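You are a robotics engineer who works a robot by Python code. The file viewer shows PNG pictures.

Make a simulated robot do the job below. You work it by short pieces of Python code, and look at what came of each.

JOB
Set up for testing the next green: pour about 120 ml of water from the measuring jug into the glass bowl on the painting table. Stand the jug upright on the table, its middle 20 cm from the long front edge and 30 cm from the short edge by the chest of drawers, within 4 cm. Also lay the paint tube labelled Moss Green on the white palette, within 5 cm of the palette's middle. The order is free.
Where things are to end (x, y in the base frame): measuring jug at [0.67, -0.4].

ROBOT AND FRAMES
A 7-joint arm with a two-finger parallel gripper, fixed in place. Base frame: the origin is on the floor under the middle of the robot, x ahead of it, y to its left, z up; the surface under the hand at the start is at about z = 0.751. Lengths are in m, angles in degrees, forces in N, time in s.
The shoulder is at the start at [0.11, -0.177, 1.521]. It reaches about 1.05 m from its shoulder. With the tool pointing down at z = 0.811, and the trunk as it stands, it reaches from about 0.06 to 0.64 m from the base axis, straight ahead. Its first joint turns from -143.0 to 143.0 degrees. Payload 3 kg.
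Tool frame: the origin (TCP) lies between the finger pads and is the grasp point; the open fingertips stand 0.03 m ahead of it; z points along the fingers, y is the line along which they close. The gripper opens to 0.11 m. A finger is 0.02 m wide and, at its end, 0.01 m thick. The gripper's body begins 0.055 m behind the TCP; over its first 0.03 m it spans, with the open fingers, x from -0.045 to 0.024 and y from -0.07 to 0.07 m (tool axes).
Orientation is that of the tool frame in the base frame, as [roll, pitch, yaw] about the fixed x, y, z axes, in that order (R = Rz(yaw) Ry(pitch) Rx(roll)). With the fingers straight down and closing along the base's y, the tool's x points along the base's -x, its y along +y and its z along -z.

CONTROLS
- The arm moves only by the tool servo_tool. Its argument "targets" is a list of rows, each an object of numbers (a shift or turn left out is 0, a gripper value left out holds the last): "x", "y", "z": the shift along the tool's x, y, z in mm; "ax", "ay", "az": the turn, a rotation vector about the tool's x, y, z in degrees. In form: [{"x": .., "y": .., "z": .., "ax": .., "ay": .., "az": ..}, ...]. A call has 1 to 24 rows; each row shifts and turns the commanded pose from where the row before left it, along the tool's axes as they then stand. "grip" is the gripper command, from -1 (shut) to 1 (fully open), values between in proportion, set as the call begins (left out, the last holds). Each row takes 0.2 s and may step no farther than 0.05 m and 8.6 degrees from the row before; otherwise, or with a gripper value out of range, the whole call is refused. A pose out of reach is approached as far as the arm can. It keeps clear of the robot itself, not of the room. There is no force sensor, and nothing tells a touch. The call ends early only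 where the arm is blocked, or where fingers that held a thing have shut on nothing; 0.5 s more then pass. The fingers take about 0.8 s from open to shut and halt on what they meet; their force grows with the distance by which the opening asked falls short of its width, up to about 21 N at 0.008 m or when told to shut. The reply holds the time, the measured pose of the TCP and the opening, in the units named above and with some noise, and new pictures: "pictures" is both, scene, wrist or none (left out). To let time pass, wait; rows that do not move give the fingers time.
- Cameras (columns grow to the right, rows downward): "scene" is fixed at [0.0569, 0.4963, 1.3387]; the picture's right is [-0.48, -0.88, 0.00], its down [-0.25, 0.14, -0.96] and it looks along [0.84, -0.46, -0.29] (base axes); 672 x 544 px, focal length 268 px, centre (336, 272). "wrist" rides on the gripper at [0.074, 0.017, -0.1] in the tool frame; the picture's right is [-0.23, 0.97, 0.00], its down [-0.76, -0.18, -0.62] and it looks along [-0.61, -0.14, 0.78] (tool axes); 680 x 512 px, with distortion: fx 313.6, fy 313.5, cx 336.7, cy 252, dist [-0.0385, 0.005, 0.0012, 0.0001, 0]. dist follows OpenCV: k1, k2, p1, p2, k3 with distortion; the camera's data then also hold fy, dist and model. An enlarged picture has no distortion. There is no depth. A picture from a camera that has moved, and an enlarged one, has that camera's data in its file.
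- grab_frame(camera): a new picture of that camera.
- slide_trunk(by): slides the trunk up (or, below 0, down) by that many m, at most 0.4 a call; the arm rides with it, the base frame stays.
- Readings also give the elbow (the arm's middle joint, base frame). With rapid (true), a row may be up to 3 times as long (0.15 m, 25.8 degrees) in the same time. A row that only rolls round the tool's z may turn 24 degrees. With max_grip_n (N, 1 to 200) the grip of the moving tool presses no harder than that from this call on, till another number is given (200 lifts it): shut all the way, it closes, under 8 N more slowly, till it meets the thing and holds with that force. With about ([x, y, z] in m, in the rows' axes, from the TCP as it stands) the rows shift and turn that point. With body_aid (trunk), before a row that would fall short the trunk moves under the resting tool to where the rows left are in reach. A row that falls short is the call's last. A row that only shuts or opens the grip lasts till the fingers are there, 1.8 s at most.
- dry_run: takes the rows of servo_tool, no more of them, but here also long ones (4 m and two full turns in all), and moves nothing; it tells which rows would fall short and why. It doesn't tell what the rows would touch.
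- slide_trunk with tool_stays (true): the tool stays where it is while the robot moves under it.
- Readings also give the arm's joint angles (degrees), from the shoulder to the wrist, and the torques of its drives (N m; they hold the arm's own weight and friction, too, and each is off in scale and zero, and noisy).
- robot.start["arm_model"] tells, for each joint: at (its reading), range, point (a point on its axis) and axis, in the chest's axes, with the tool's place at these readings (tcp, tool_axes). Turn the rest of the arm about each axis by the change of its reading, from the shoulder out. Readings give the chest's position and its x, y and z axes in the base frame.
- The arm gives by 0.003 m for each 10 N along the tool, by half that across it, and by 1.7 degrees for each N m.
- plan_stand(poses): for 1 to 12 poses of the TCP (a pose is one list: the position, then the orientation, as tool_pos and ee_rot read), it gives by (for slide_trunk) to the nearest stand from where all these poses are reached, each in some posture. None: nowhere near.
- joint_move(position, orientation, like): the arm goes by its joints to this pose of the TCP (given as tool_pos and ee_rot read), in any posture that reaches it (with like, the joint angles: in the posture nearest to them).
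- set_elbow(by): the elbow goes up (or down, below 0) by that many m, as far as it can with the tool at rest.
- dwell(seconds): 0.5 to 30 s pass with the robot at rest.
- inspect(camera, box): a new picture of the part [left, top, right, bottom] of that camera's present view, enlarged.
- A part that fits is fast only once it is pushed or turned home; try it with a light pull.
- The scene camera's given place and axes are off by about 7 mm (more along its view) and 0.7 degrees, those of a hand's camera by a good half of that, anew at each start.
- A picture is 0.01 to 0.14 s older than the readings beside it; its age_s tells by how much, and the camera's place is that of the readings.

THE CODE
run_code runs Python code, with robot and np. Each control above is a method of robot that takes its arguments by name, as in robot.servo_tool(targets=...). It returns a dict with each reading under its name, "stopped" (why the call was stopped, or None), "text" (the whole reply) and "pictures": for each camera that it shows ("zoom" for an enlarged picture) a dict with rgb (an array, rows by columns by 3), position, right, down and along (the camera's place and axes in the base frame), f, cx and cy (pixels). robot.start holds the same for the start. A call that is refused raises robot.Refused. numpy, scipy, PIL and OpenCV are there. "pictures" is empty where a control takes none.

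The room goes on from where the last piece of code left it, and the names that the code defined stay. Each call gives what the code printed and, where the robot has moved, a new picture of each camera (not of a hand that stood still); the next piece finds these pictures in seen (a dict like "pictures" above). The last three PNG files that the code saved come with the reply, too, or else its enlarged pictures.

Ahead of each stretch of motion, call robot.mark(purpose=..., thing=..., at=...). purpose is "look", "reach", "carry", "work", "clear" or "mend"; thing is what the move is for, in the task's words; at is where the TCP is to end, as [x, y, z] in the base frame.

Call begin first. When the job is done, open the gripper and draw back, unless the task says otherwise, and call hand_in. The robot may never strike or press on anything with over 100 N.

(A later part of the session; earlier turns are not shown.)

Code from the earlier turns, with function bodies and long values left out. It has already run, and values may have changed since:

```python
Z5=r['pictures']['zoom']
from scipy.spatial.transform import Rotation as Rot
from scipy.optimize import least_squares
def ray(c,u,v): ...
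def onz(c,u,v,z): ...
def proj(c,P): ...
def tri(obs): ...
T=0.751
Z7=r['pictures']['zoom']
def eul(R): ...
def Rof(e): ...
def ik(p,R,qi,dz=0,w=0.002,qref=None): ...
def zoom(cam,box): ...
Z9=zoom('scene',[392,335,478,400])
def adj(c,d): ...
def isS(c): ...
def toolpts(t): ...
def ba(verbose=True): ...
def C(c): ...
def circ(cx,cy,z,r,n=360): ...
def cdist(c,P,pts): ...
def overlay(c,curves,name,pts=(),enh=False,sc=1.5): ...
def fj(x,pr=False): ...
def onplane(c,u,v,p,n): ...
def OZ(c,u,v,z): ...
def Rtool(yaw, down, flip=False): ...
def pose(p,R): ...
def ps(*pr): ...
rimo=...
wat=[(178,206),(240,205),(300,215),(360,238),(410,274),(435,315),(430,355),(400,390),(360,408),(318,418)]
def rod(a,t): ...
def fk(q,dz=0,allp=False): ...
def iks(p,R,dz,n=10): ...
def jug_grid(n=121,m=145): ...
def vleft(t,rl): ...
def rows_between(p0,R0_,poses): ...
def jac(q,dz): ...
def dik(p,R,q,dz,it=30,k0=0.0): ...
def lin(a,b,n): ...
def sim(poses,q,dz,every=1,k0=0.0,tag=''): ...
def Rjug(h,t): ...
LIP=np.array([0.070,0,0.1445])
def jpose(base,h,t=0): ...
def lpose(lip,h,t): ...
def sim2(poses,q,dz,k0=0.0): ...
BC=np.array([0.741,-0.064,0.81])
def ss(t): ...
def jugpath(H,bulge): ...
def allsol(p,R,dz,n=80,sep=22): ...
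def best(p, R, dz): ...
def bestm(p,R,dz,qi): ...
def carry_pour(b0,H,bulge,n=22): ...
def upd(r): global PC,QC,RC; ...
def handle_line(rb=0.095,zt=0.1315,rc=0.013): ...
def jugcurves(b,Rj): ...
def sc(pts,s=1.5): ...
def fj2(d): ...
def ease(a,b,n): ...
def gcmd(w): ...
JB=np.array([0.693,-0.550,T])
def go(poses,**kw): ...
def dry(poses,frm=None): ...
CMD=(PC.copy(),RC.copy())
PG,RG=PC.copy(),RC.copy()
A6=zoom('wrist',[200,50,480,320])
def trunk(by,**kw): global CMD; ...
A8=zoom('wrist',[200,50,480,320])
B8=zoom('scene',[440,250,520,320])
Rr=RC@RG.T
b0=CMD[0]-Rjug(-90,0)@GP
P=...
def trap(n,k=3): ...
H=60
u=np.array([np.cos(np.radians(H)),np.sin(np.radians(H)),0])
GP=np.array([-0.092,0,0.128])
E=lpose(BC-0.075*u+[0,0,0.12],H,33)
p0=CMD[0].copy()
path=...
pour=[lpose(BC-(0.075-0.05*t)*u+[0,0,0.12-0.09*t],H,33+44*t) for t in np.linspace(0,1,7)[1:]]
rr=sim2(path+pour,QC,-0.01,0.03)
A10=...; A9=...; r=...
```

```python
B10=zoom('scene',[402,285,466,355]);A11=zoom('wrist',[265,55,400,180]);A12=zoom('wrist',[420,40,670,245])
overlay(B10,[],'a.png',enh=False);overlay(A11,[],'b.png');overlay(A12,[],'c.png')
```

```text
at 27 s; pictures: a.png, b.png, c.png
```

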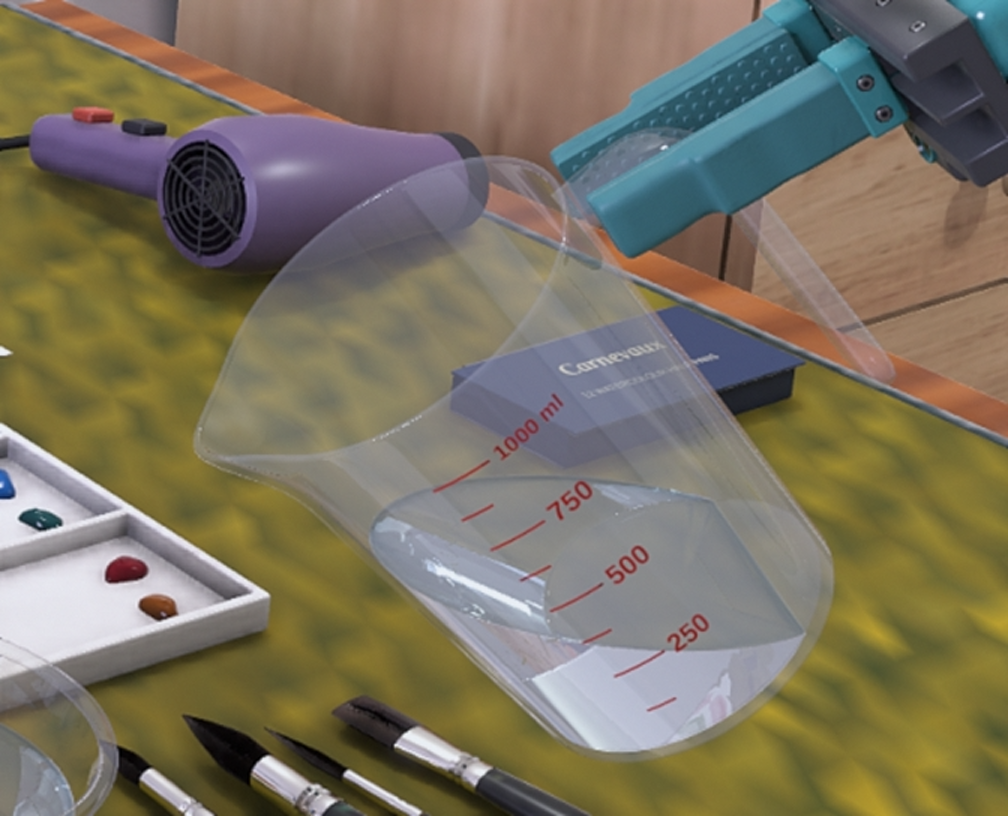

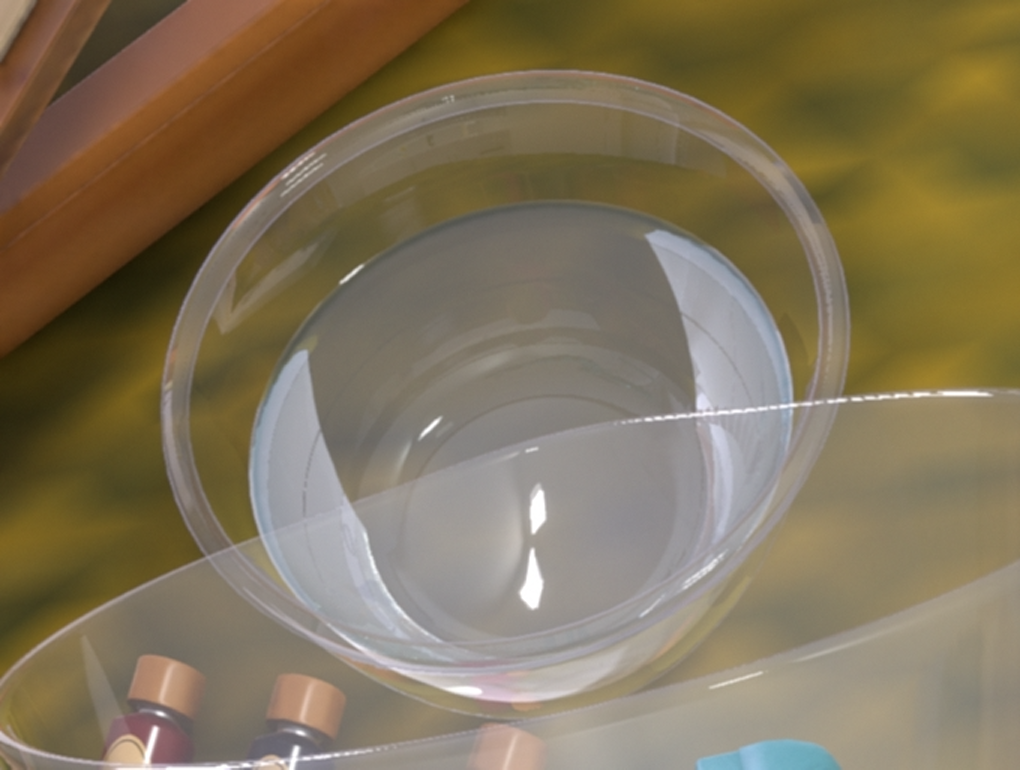

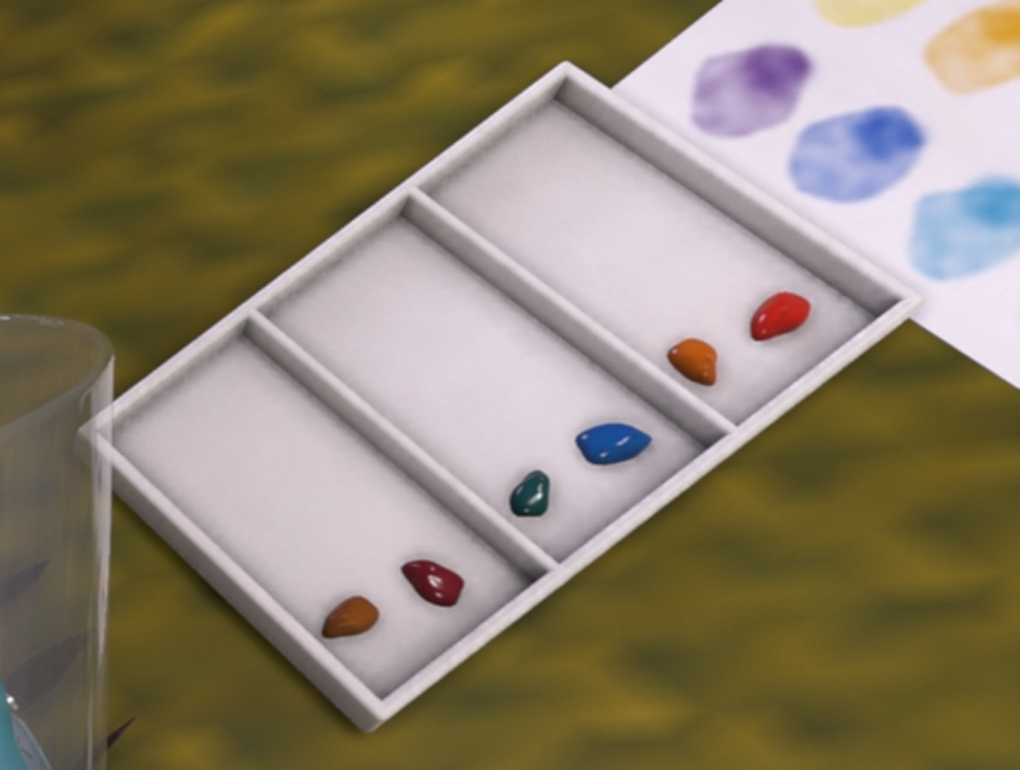

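```python
for n,(a,b) in dict(nl=((79,432),(Z7,320,201)),nr=((382,716),(Z7,645,97)),fr=((922,297),(Z5,258,101))).items():
    print(n,tri([(C(A12),a[0]/1.5,a[1]/1.5),(C(b[0]),b[1],b[2])]))
print('pal',[OZ(A12,a/1.5,b/1.5,0.765) for a,b in [(79,432),(382,716),(922,297),(566,61),(252,311),(555,568),(412,189),(737,428)]])
print('blobs',[OZ(A12,a/1.5,b/1.5,0.757) for a,b in [(531,493),(610,442)]])
bro=sc([(560,70),(440,87),(330,140),(250,208),(185,300),(161,410),(180,505),(230,585),(310,642),(400,669),(500,672),(600,650),(700,598),(790,505),(840,400),(849,320),(825,215),(760,140),(670,88)])
bwa=sc([(555,202),(460,216),(360,266),(290,345),(253,440),(252,500),(280,575),(650,218),(730,262),(780,335),(792,410),(780,470)])
def fb(x): return np.r_[cdist(C(Z7),circ(x[0],x[1],x[2],x[3]),np.array(rimo,float)),cdist(C(A11),circ(x[0],x[1],x[2],x[3]),np.array(bro)),cdist(C(Z7),circ(x[0],x[1],x[4],x[5]),np.array(wat,float)),cdist(C(A11),circ(x[0],x[1],x[4],x[5]),np.array(bwa))]
s=least_squares(fb,[0.74,-0.06,0.81,0.07,0.79,0.057],x_scale=0.01);BW=s.x;print('bowl',BW,np.abs(s.fun).max())
print('board corner',tri([(C(A9),66,228),(C(Z9),65,385)]))
# jug
def rin(z): return 0.0472+(0.0570-0.0472)*(z-0.0025)/0.142
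zz=np.linspace(0.0025,0.1445,2000);VV=np.cumsum(np.pi*rin(zz)**2*(zz[1]-zz[0]))*1e6
def markpts(ang):
    z=np.interp(np.arange(1000,0,-125),VV,zz);r=rin(z)+0.0026
    return np.c_[r*np.cos(ang),r*np.sin(ang),z]
def jugRT(x): return x[:3],(Rot.from_euler('z',x[3],degrees=True)*Rot.from_euler('y',x[4],degrees=True)*Rot.from_rotvec([x[5],0,x[6]],degrees=True)).as_matrix()
def fitjug(rims,bots,marks,x0,pr=True,rb=0.0492):
    b0,R0_=x0
    def un(x): return b0+x[:3],Rot.from_rotvec(x[3:6]).as_matrix()@R0_
    def f(x):
        b,Rj=un(x);out=[]
        for c,pts in rims: out.append(cdist(C(c),b+circ(0,0,0.1445,0.0583)@Rj.T,np.array(pts,float)))
        for c,pts in bots: out.append(0.5*cdist(C(c),b+circ(0,0,0.001,rb)@Rj.T,np.array(pts,float)))
        for c,pts in marks: out.append((proj(C(c),b+(markpts(np.radians(68)+x[6])+[0,0,x[7]])@Rj.T)[:len(pts)]-np.array(pts)).ravel())
        out.append([x[6]/0.01,x[7]/0.001])
        return np.concatenate(out)
    s=least_squares(f,np.zeros(8),x_scale=0.01,loss='soft_l1',f_scale=2)
    b,Rj=un(s.x)
    if pr: print('base',b,'tilt %.2f'%np.degrees(np.arccos(Rj[2,2])),'head %.1f'%np.degrees(np.arctan2(Rj[1,2],Rj[0,2])),'y-axis',Rj[:,1],'lip',b+Rj@LIP,'extra',s.x[6:],'\n',np.round(s.fun,1))
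    return b,Rj
Rj0=Rjug(60,46);x0=(PC-Rj0@GP,Rj0)
jb,jR=fitjug([(A10,[(116,436),(125,416),(170,385),(250,353),(430,311),(490,307),(540,309),(572,317),(580,332),(560,355),(500,386),(430,410),(340,434),(260,449),(190,453),(140,448)]),(B10,sc([(500,157),(440,167),(370,197),(300,250),(250,312),(545,172),(568,215),(555,275),(510,342),(450,395),(390,432)]))],
 [(B10,sc([(833,580),(825,630),(795,680),(740,728),(680,752),(620,758)]))],[(B10,sc([(434,491),(462,520),(491,549),(521,581),(551,611),(583,643),(615,676),(648,711)]))],x0)
print('tool in jug',jR.T@(PC-jb),eul(jR.T@RC@Rtool(0,0).T))
def grid3(n=90):
    z=(np.arange(n)+.5)/n*0.142+0.0025;xs=(np.arange(n)+.5)/n*2-1
    X,Y,Z=np.meshgrid(xs,xs,z,indexing='ij');m=X**2+Y**2<1;r=rin(Z)
    return np.c_[(X*r)[m],(Y*r)[m],Z[m]],((2*r/n)**2*0.142/n*1e6)[m]
G3,G3V=grid3()
def vol(b,Rj,zw): return G3V[G3@Rj[2]+b[2]<zw].sum()
def watercurve(b,Rj,zw,inset=0.0):
    a=np.linspace(0,2*np.pi,361);n=Rj[2];k=(0.0570-0.0472)/0.142;r0=0.0472-k*0.0025-inset
    m=n[0]*np.cos(a)+n[1]*np.sin(a);z=(zw-b[2]-r0*m)/(k*m+n[2]);r=r0+k*z
    P=np.c_[r*np.cos(a),r*np.sin(a),z];P=P[(z>0.0025)&(k*m+n[2]>0)]
    return b+P@Rj.T
def fitwater(obs,b,Rj,z0):
    s=least_squares(lambda x:np.concatenate([cdist(C(c),watercurve(b,Rj,x[0]),np.array(p,float)) for c,p in obs]),[z0],x_scale=0.01,diff_step=1e-4)
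    print('water z',s.x,'vol',vol(b,Rj,s.x[0]),np.round(s.fun,1));return s.x[0]
zw=fitwater([(B10,sc([(370,532),(400,497),(470,479),(560,479),(640,487),(710,502),(758,567),(806,633),(740,646),(660,652),(560,638),(470,612),(400,572)]))],jb,jR,jb[2]+0.025)
overlay(B10,jugcurves(jb,jR)[1:]+[watercurve(jb,jR,zw)[::4]],'a.png',pts=[jb+jR@LIP])
```

```text
nl (array([ 0.8084, -0.1532,  0.7632]), [0.0011, 0.0011])
nr (array([ 0.8053, -0.2904,  0.7647]), [0.001, 0.001])
fr (array([ 1.0257, -0.2952,  0.7592]), [0.002, 0.002])
pal [array([ 0.8087, -0.1533,  0.765 ]), array([ 0.8062, -0.2899,  0.765 ]), array([ 1.0222, -0.2947,  0.765 ]), array([ 1.0263, -0.1582,  0.765 ]), array([ 0.8822, -0.1582,  0.765 ]), array([ 0.8782, -0.2883,  0.765 ]), array([ 0.9536, -0.1598,  0.765 ]), array([ 0.9509, -0.2902,  0.765 ])]
blobs [array([ 0.8987, -0.2653,  0.757 ]), array([ 0.9289, -0.2685,  0.757 ])]
bowl [ 0.7328 -0.0573  0.8169  0.0687  0.7965  0.0566] 6.327872653115087
board corner (array([0.5651, 0.0023, 0.8153]), [0.0009, 0.0009])
base [ 0.6257 -0.2734  0.8464] tilt 42.32 head 59.9 y-axis [-0.8615  0.5078 -0.0065] lip [ 0.7011 -0.1448  0.9061] extra [-0.0007 -0.0027] 
 [ 1.8  0.6  1.3  1.   1.4  0.3  0.6  5.2  7.9  4.1  1.2 -0.9 -1.1 -0.4 -1.8 -2.2 -1.1 -1.7 -0.4  0.  -0.5 -1.1  1.6  3.2  4.1  3.8  4.5  0.6  2.
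  2.7  2.8  1.3  0.  -0.9 -1.9 -0.6 -1.6 -0.5 -0.7 -0.5 -1.2  0.1  0.2  0.1  0.9  0.8  1.7  1.6  2.1 -0.1 -2.7]
tool in jug [-0.0923  0.0035  0.1281] [-0.2401 -7.5215  0.1658]
water z [0.8697] vol 226.95843219304516 [ 3.5  5.   4.   1.2  0.8  0.4 -3.9  5.6  3.4  4.9  2.1 -0.  -2.7]
at 27 s; pictures: a.png
```

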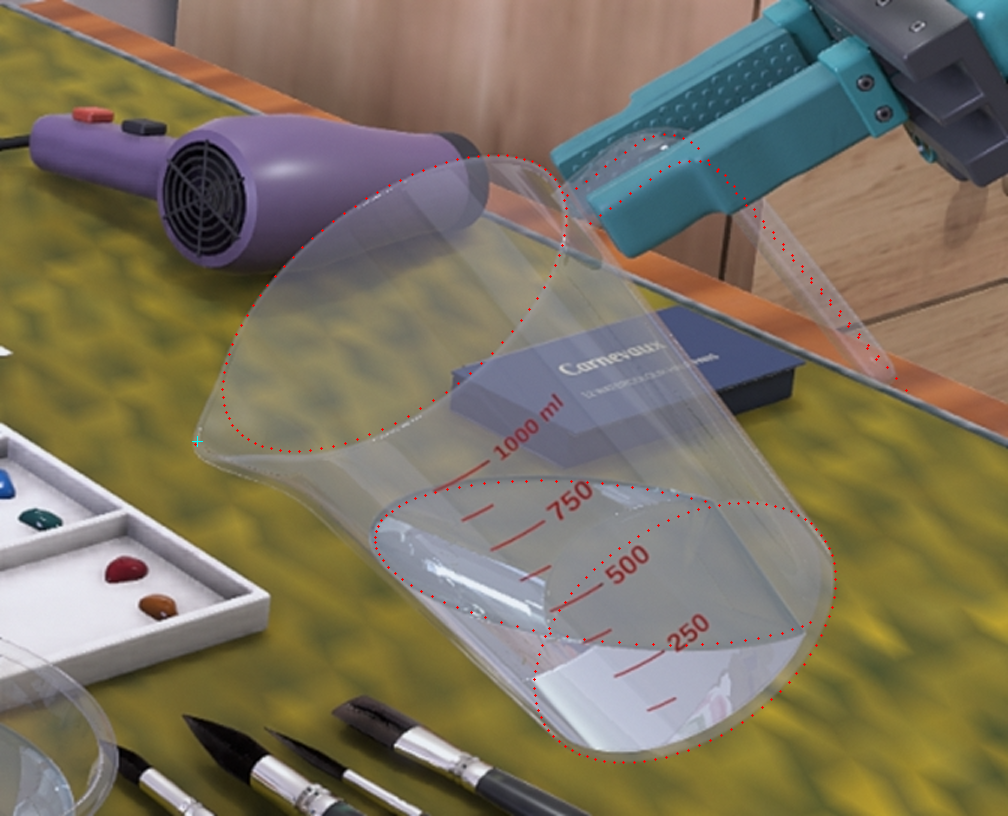

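```python
BC=np.array([0.733,-0.057,0.817])
GP=np.array([-0.0923,0.001,0.1281]);GR=Rtool(0,-7.5)
t0_=42.0
lipc=CMD[0]+Rjug(H,t0_)@(LIP-GP);print(lipc)
def lipat(t): return BC-0.02*u+[0,0,np.interp(t,[58,66,72],[0.042,0.028,0.025])]
seg=[lpose(lipc+(lipat(58)-lipc)*s_,H,t0_+(58-t0_)*s_) for s_ in ss(np.arange(1,11)/11)/ss(10/11)]
seg+=[lpose(lipat(t),H,t) for t in np.linspace(58,65,10)[1:]]
more=[lpose(lipat(t),H,t) for t in (68,72,77)]
print(dry(seg),dry(seg+more))
if dry(seg+more)=='every row is in reach':
    robot.mark(purpose='work',thing='pour water from the measuring jug into the glass bowl',at=[float(v) for v in seg[-1][0]])
    r=go(seg+[seg[-1]]*3)
    B11=zoom('scene',[366,300,446,372]);A13=zoom('wrist',[220,20,470,260])
    overlay(B11,[],'a.png');overlay(A13,[],'b.png')
```

```text
[ 0.6977 -0.1409  0.908 ]
every row is in reach every row is in reach
t 31.4 pos [ 0.6832 -0.1455  0.9846] z-axis [ 0.276  0.461 -0.843] gap 0.0219 q [  4.8  10.3   9.1  23.8  48.8 -35.6 130.9] tau [-0.04, 28.26, 0.62, 6.18, 1.53, 1.27, -0.04] dz -0.009 stopped None
   off mm [ 2.8  0.6 -2.3] deg [-0.17 -0.29 -0.41]
at 32 s; pictures: scene, wrist, a.png, b.png
```

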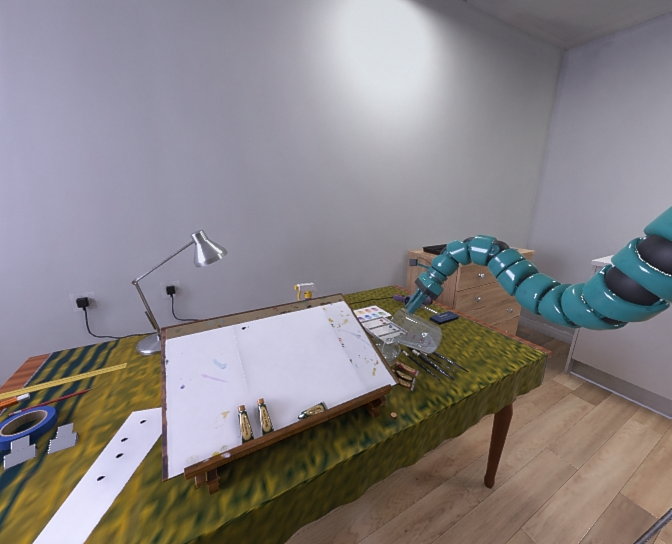

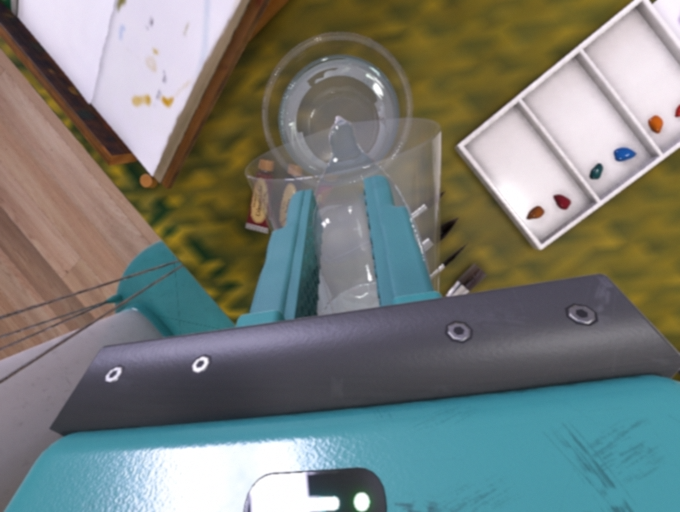

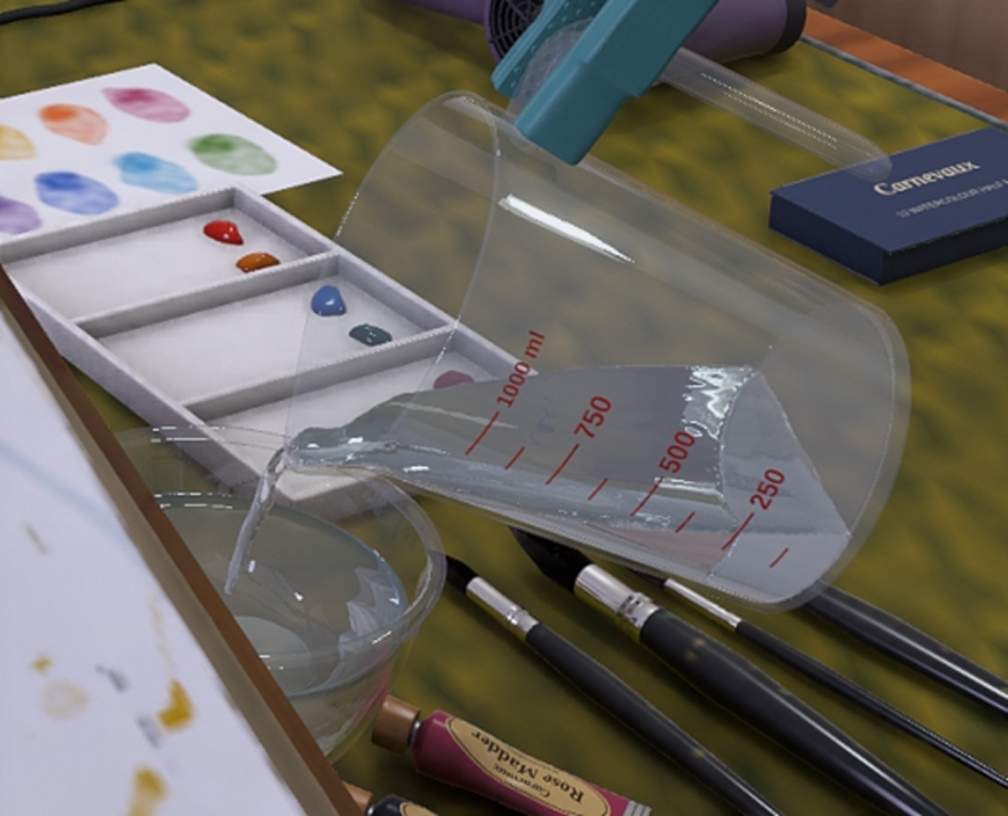

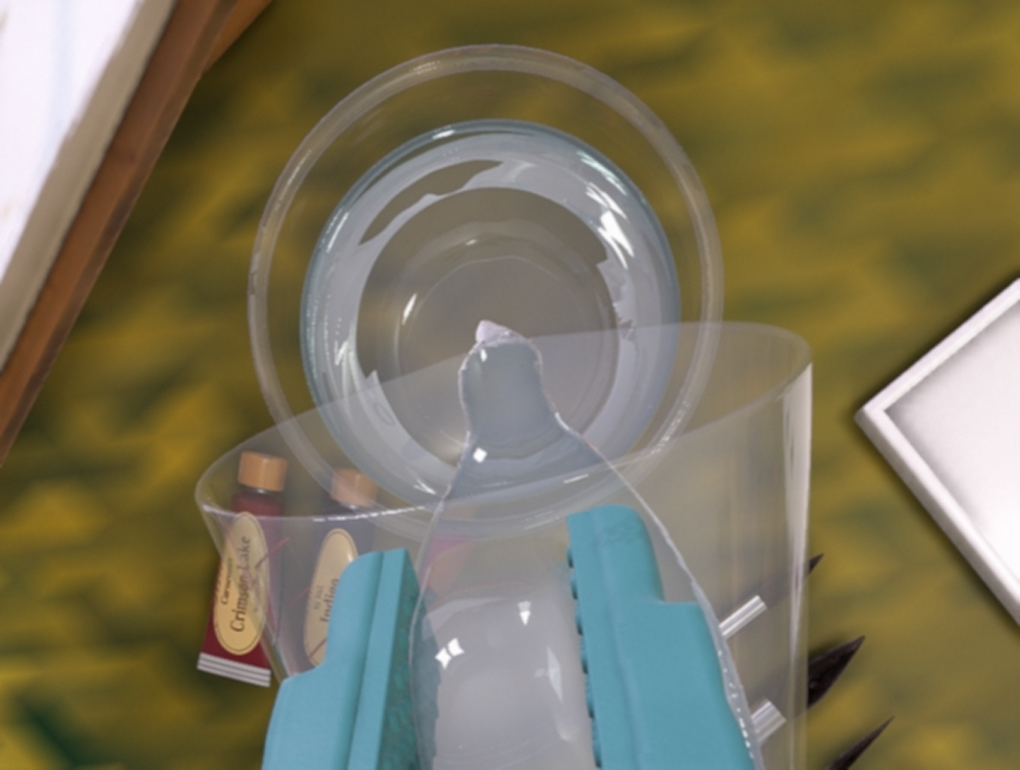

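```python
Rj0=Rjug(60,65);x0=(PC-Rj0@GP,Rj0)
jb,jR=fitjug([(A13,sc([(197,492),(210,468),(260,433),(320,405),(660,326),(720,322),(770,325),(803,337),(811,358),(780,391),(720,422),(620,460),(500,494),(400,511),(300,518),(230,512)])),(B11,sc([(455,92),(420,108),(380,155),(345,220),(487,108),(497,160),(485,240),(460,315)]))],
 [(B11,sc([(908,360),(908,420),(888,490),(855,552),(815,595)]))],[(B11,sc([(467,455),(506,469),(547,485),(589,500),(632,516),(676,532),(723,550),(770,567)]))],x0)
print('tool in jug',jR.T@(PC-jb),eul(jR.T@RC@Rtool(0,0).T))
zw=fitwater([(B11,sc([(752,367),(851,535),(800,450),(680,365),(600,366),(520,374),(780,532)]))],jb,jR,0.85)
print('equilibrium',vol(jb,jR,(jb+jR@LIP)[2]))
r=robot.inspect(camera='scene',box=[366,300,446,372]);B12=r['pictures']['zoom'];print(r['text'])
overlay(B11,jugcurves(jb,jR)[1:]+[watercurve(jb,jR,zw)[::4]],'a.png',pts=[jb+jR@LIP]);overlay(B12,[],'b.png')
```

```text
base [ 0.6453 -0.2157  0.8481] tilt 65.20 head 59.5 y-axis [-0.8555  0.5171 -0.0254] lip [ 0.7284 -0.0783  0.8452] extra [-0.0001 -0.0027] 
 [ 3.   1.   0.6  0.7 -0.7  0.3  1.1  1.7  2.2  1.2 -0.2 -0.3  0.8  0.  -0.8 -0.5 -1.5  0.1 -0.8 -2.2 -0.9 -0.2  0.5  1.9  0.3  0.2 -0.1  0.3  1.
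 -2.1 -1.7 -1.4 -0.9 -1.2 -1.1 -0.7 -0.4 -0.   0.1  1.1  0.9  1.3  0.9  2.9  2.  -0.  -2.7]
tool in jug [-0.0905  0.0004  0.1296] [-0.2005 -7.7058  1.3481]
water z [0.8509] vol 203.00408413784763 [ 1.1  3.4 -2.7  1.   1.  -0.8  1.4]
equilibrium 146.15237390450253
7.56 times; it has an f, cx and cy of its own
at 35 s; pictures: a.png, b.png
```

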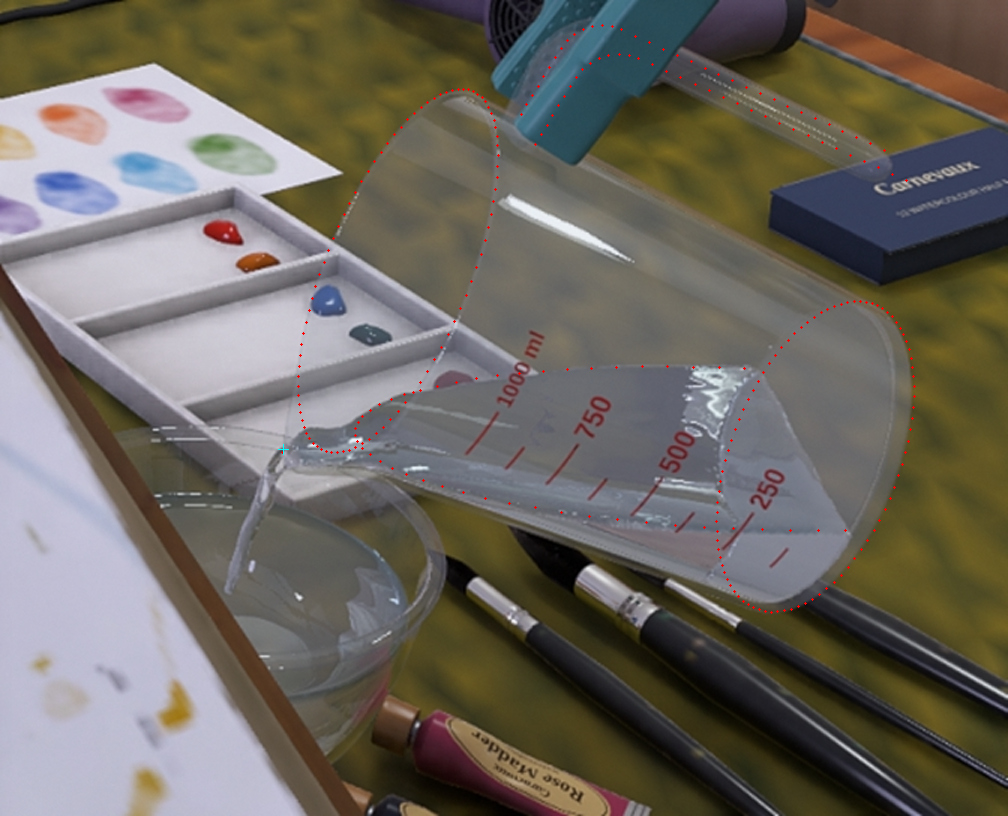

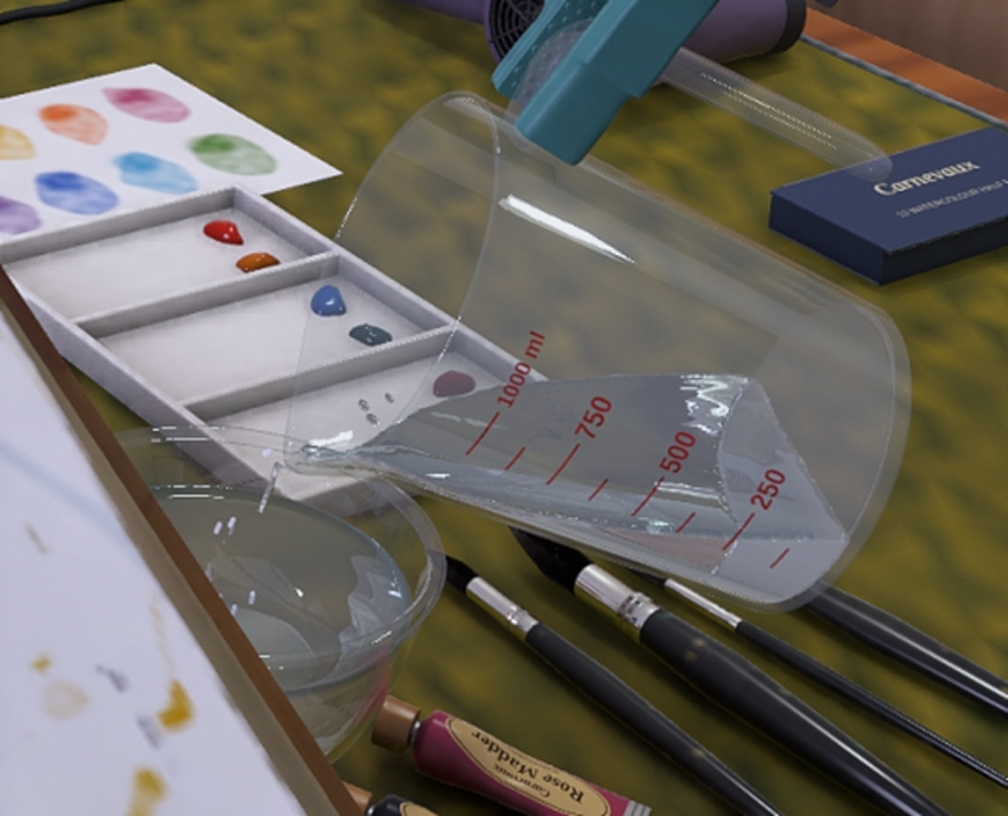

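```python
seg=[lpose(lipat(t),H,t) for t in np.linspace(65,69.2,9)[1:]]
r=go(seg+[seg[-1]]*12)
B13=zoom('scene',[366,300,446,372]);A14=zoom('wrist',[220,20,470,260]);B14=zoom('scene',[364,328,414,372])
overlay(B13,[],'a.png');overlay(A14,[],'b.png');overlay(B14,[],'c.png')
zw=fitwater([(B12,sc([(748,377),(848,541),(797,459),(680,374),(600,375),(520,384),(780,538)]))],jb,jR,0.85)
```

```text
t 42.9 pos [ 0.6887 -0.1368  0.9857] z-axis [ 0.24   0.407 -0.881] gap 0.0219 q [ -0.5  11.   11.5  23.2  48.6 -36.  133.5] tau [-0.66, 27.04, 1.38, 5.52, 1.23, 0.99, 0.02] dz -0.009 stopped None
   off mm [ 3.   0.2 -3.6] deg [-0.13 -0.03 -0.35]
water z [0.8485] vol 177.46736399918362 [-1.   2.5 -3.4  0.   0.6 -1.   1.1]
at 43 s; pictures: scene, wrist, a.png, b.png, c.png
```

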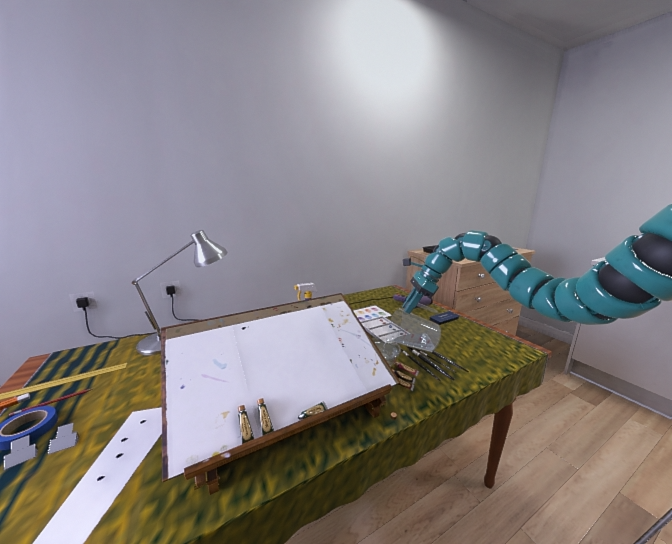

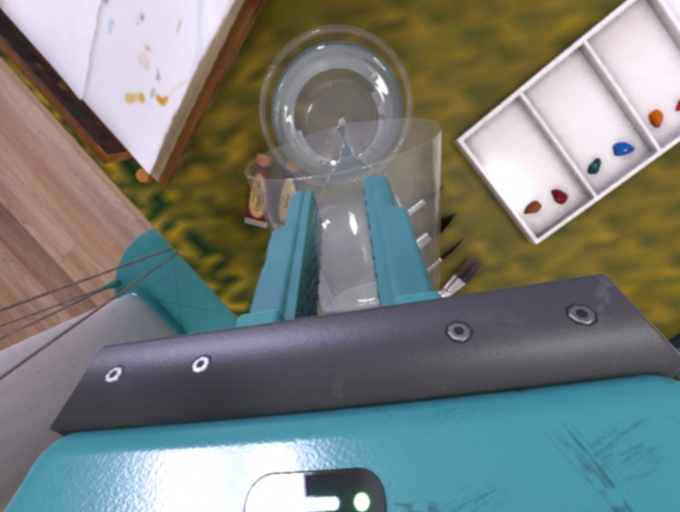

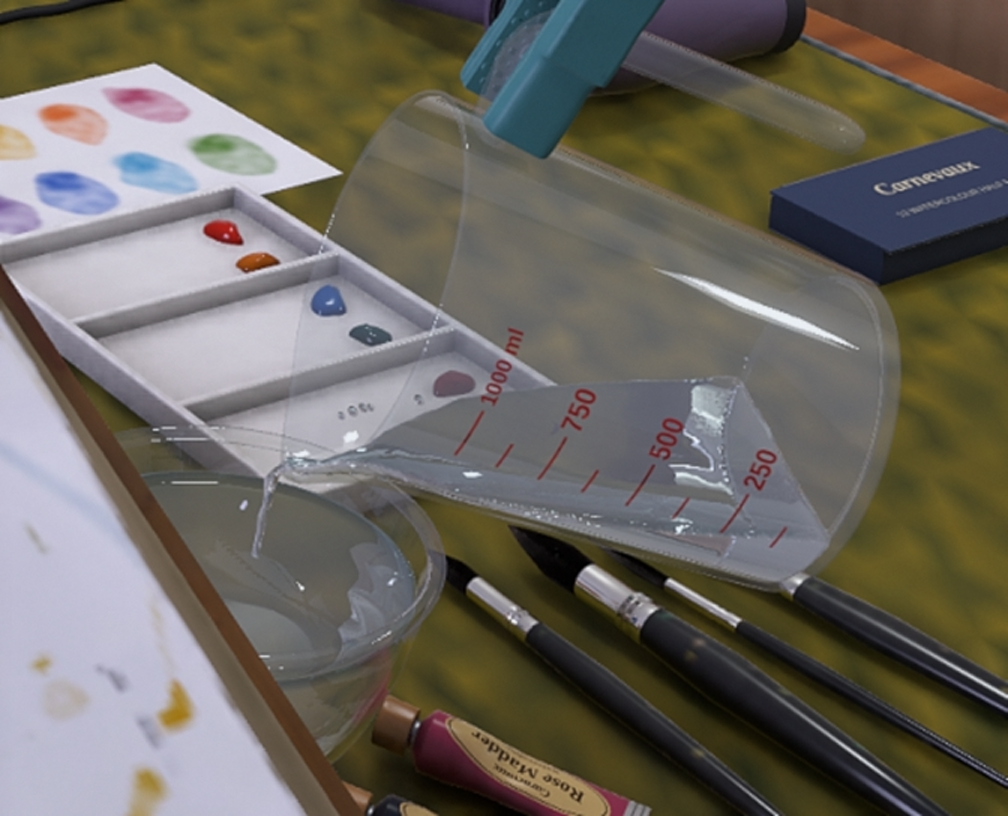

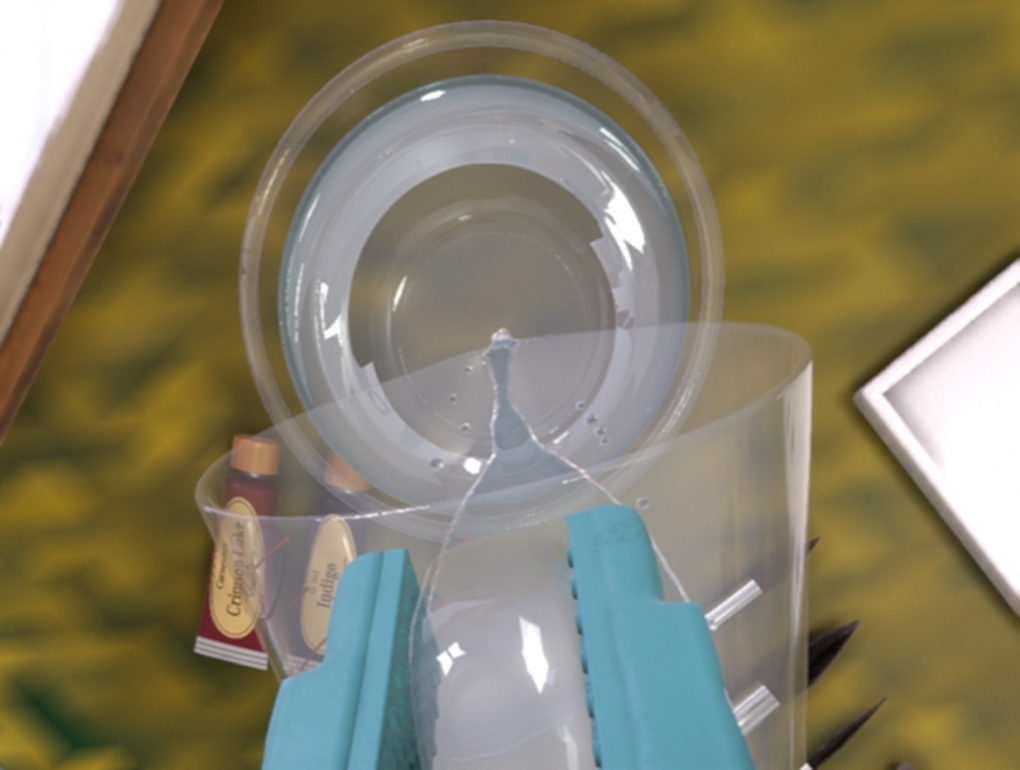

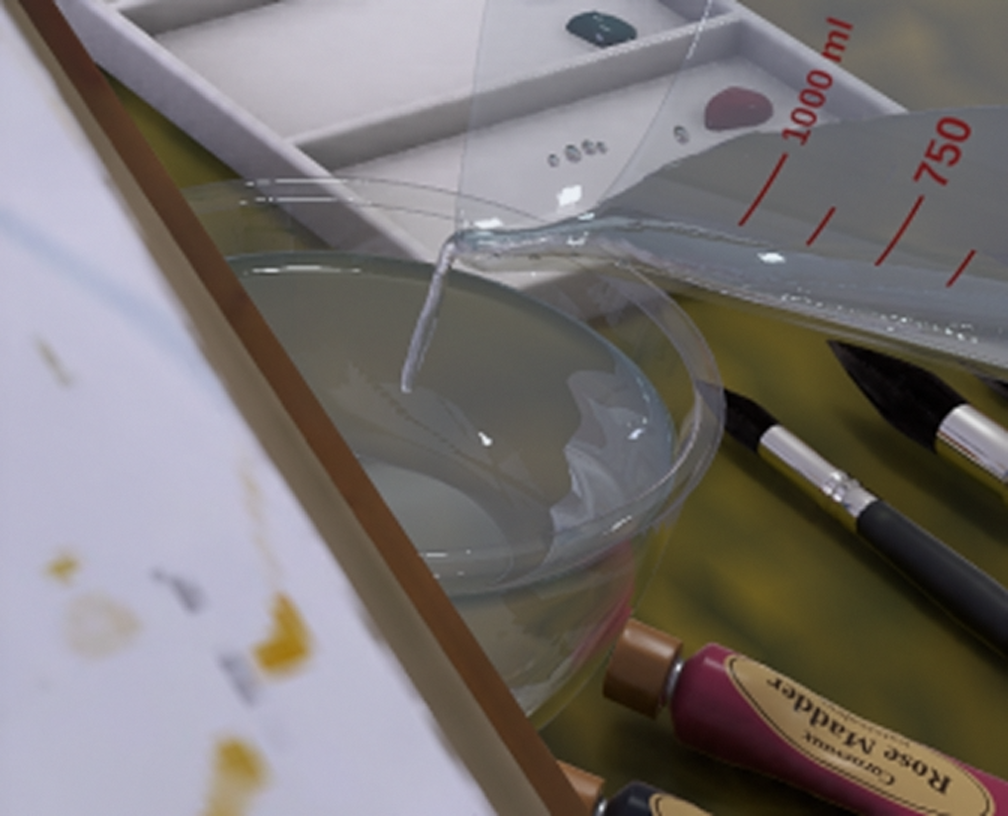

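```python
Rj0=Rjug(60,69.3);x0=(PC-Rj0@GP,Rj0)
RIMW=sc([(197,492),(210,468),(260,433),(320,405),(660,326),(720,322),(770,325),(803,337),(811,358),(780,391),(720,422),(620,460),(500,494),(400,511),(300,518),(230,512)])
jb,jR=fitjug([(A14,RIMW),(B13,sc([(430,92),(395,110),(358,160),(328,232),(460,112),(467,165),(460,245),(440,318)]))],
 [(B13,sc([(897,335),(900,390),(886,460),(858,525),(820,572)]))],[(B13,sc([(456,455),(497,467),(540,479),(583,492),(628,505),(674,518),(722,533),(770,547)]))],x0)
print('tool in jug',jR.T@(PC-jb),eul(jR.T@RC@Rtool(0,0).T))
zw=fitwater([(B13,sc([(740,379),(831,536),(787,458),(680,378),(600,381),(500,393),(760,533)]))],jb,jR,0.846)
wat2=sc([(230,258),(330,251),(420,259),(520,290),(600,337),(655,395),(676,450),(580,575),(500,595),(455,598)])
bwa2=sc([(490,74),(400,92),(330,150),(290,225),(279,310),(295,395),(580,97),(650,165),(684,240),(689,310),(665,390)])
bro2=sc([(490,20),(390,42),(300,115),(250,210),(240,300),(265,400),(590,45),(670,115),(715,210),(724,290)])
s=least_squares(lambda x:cdist(C(B14),circ(BW[0],BW[1],x[0],x[1]),np.array(wat2)),[0.805,0.059],x_scale=0.01);print(s.x,np.round(s.fun,1))
s0=least_squares(lambda x:cdist(C(Z7),circ(BW[0],BW[1],x[0],x[1]),np.array(wat,float)),[0.8,0.059],x_scale=0.01);print(s0.x)
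print('bowl gain',np.pi*((s.x[1]+s0.x[1])/2)**2*(s.x[0]-s0.x[0])*1e6)
B15=zoom('scene',[366,300,446,372]);B16=zoom('scene',[364,328,414,372])
overlay(B15,[watercurve(jb,jR,zw)[::4]],'a.png');overlay(B16,[circ(BW[0],BW[1],*s.x,60)],'b.png')
```

```text
base [ 0.6469 -0.215   0.8558] tilt 69.27 head 59.5 y-axis [-0.8577  0.5138 -0.0206] lip [ 0.7293 -0.078   0.8415] extra [ 0.0002 -0.003 ] 
 [ 2.1  1.   0.9  1.1 -0.3  0.6  1.4  2.2  2.6  1.3 -0.3 -0.5  0.5 -0.4 -1.4 -1.4 -2.4 -0.7 -0.5 -2.7  0.5  0.7  3.1  4.4  0.6  1.   1.1  1.4  1.6
 -1.6 -1.6 -1.2 -1.2 -1.4 -0.6 -0.6 -0.4 -0.2  0.1  0.7  1.   1.4  0.9  3.5  1.8  0.  -3. ]
tool in jug [-0.0902  0.0016  0.1289] [-0.1525 -7.4747  1.2474]
water z [0.8459] vol 120.2667715581193 [ 4.   1.5  3.3  3.7  3.9  2.6 -2.3]
[0.806  0.0606] [-4.4 -1.9  0.9  1.1  0.4  0.8  2.7  2.3 -1.2 -3.7]
[0.7965 0.0568]
bowl gain 103.70617764626735
at 47 s; pictures: a.png, b.png
```

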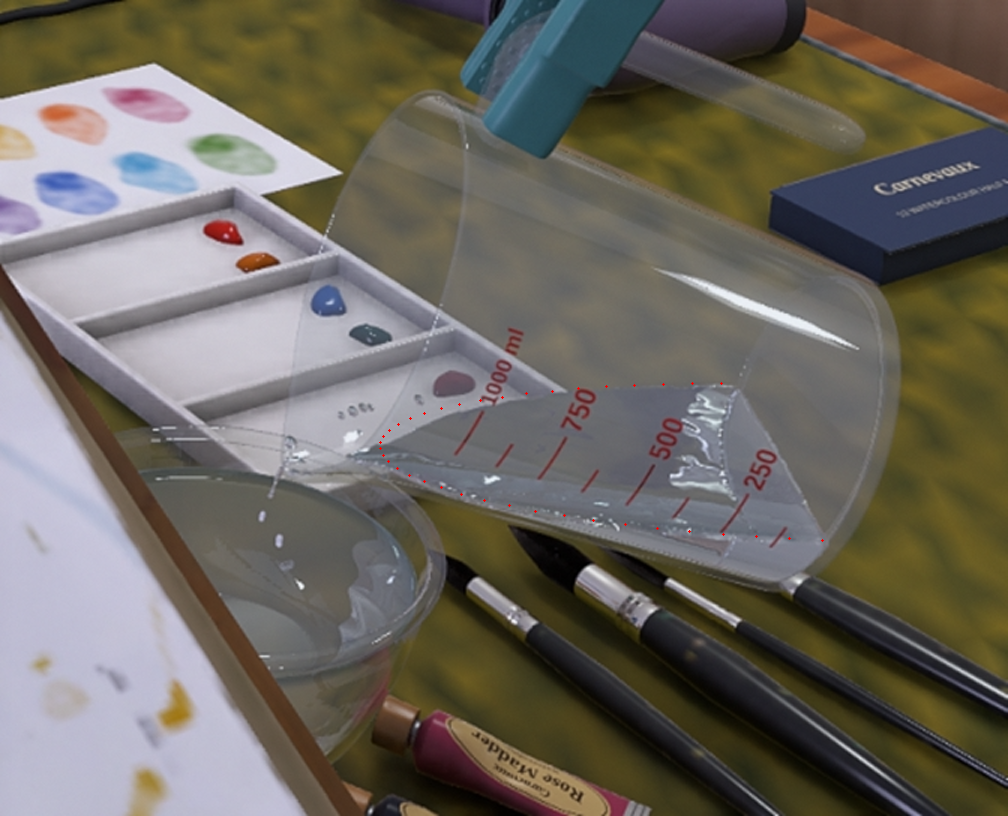

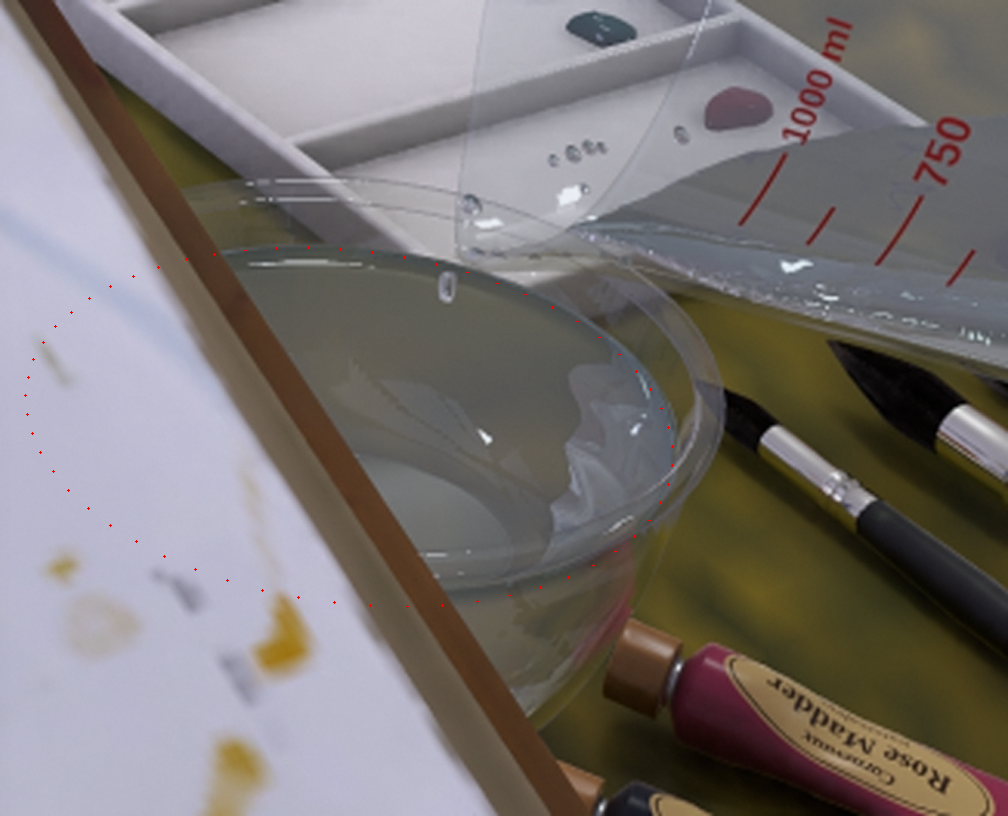

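```python
back=[lpose(lipat(t),H,t) for t in (68.2,66.5,64,61,57.5)]
JE=np.array([0.672,-0.398,T])
def toplace(h2,n=19,dzv=0.012):
    a=back[-1][0];e=jpose(JE+[0,0,dzv],h2)[0];out=[]
    v=np.minimum(np.minimum(np.arange(1,n+1)+1,np.arange(n,0,-1))/5,1.)
    for t in np.cumsum(v)/v.sum():
        p=a+(e-a)*t;p[2]=a[2]+(e[2]-a[2])*t**2.5
        out.append((p,Rjug(H+(h2-H)*t,57.5*(1-t)**1.2)@GR))
    return out
ok=None
for h2 in (30,20,10,0,-10):
    P=back+toplace(h2)
    d=dry(P+[jpose(JE+[0,0,-0.004],h2)]);print(h2,d)
    if d=='every row is in reach': ok=h2;break
low=[]
for p,R in P:
    Rj=R@GR.T;b=p-Rj@GP;c=b+circ(0,0,0,0.05,24)@Rj.T;low.append(c[c[:,2].argmin()])
print(np.round(low,3)[::2])
if ok is None:
    r=go(back)
```

```text
Traceback (most recent call last):
  File "code35", line 13, in <module>
    P=back+toplace(h2)
           ~~~~~~~^^^^
  File "code35", line 9, in toplace
    out.append((p,Rjug(H+(h2-H)*t,57.5*(1-t)**1.2)@GR))
                  ~~~~^^^^^^^^^^^^^^^^^^^^^^^^^^^^
  File "code13", line 35, in Rjug
    def Rjug(h,t): return (Rot.from_euler('z',h,degrees=True)*Rot.from_euler('y',t,degrees=True)).as_matrix()
                           ~~~~~~~~~~~~~~~~~~~~~~~~~~~~~~~~~~^~~~~~~~~~~~~~~~~~~~~~~~~~~~~~~~~~~
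ValueError: Found zero norm quaternions in `quat`.
at 47 s; pictures: none, as the robot has not moved
```

```python
def toplace(h2,n=19,dzv=0.012):
    a=back[-1][0];e=jpose(JE+[0,0,dzv],h2)[0];out=[]
    v=np.minimum(np.minimum(np.arange(1,n+1)+1,np.arange(n,0,-1))/5,1.)
    for t in np.clip(np.cumsum(v)/v.sum(),0,1):
        p=a+(e-a)*t;p[2]=a[2]+(e[2]-a[2])*t**2.5
        out.append((p,Rjug(H+(h2-H)*t,57.5*(1-t)**1.2)@GR))
    return out
ok=None
for h2 in (30,20,10,0,-10):
    P=back+toplace(h2,dzv=0.015)
    d=dry(P+[jpose(JE+[0,0,-0.004],h2)]);print(h2,d)
    if d=='every row is in reach': ok=h2;break
low=[]
for p,R in P:
    Rj=R@GR.T;b=p-Rj@GP;c=b+circ(0,0,0,0.05,24)@Rj.T;low.append(c[c[:,2].argmin()])
low=np.array(low);print(np.round(low,3)[::2])
if ok is None or low[low[:,1]>-0.33,2].min()<0.785:
    r=go(back)
else:
    robot.mark(purpose='carry',thing='measuring jug',at=[float(v) for v in jpose(JE,ok)[0]])
    r=go(P)
    B17=zoom('scene',[425,285,515,365]);A15=zoom('wrist',[220,20,470,260]);B18=zoom('scene',[364,328,414,372])
    overlay(B17,[],'a.png');overlay(A15,[],'b.png');overlay(B18,[],'c.png')
```

```text
30 would fall short: row 22, 23, 24 (row 22: the arm can't take that pose from this posture; short by 0.004 m and 0.0 degrees; the last pose is in reach with the trunk moved by -0.05 m; with body_aid the robot looks for a place from which the rows are in reach)
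20 every row is in reach
[[ 0.652 -0.197  0.809]
 [ 0.654 -0.194  0.803]
 [ 0.657 -0.189  0.798]
 [ 0.658 -0.193  0.796]
 [ 0.662 -0.203  0.795]
 [ 0.67  -0.217  0.794]
 [ 0.68  -0.235  0.794]
 [ 0.691 -0.259  0.794]
 [ 0.702 -0.288  0.792]
 [ 0.711 -0.322  0.786]
 [ 0.717 -0.356  0.776]
 [ 0.719 -0.377  0.768]]
t 55.7 pos [ 0.5862 -0.43    0.8923] z-axis [0.935 0.333 0.12 ] gap 0.0219 q [ 61.2   7.5  -1.3   9.   99.2 -27.9  56.5] tau [-1.22, 20.94, -2.7, 4.84, 2.93, -1.95, 0.0] dz -0.009 stopped None
   off mm [ 1.3 -1.4 -1.8] deg [-0.59  0.44 -0.43]
at 56 s; pictures: scene, wrist, a.png, b.png, c.png
```

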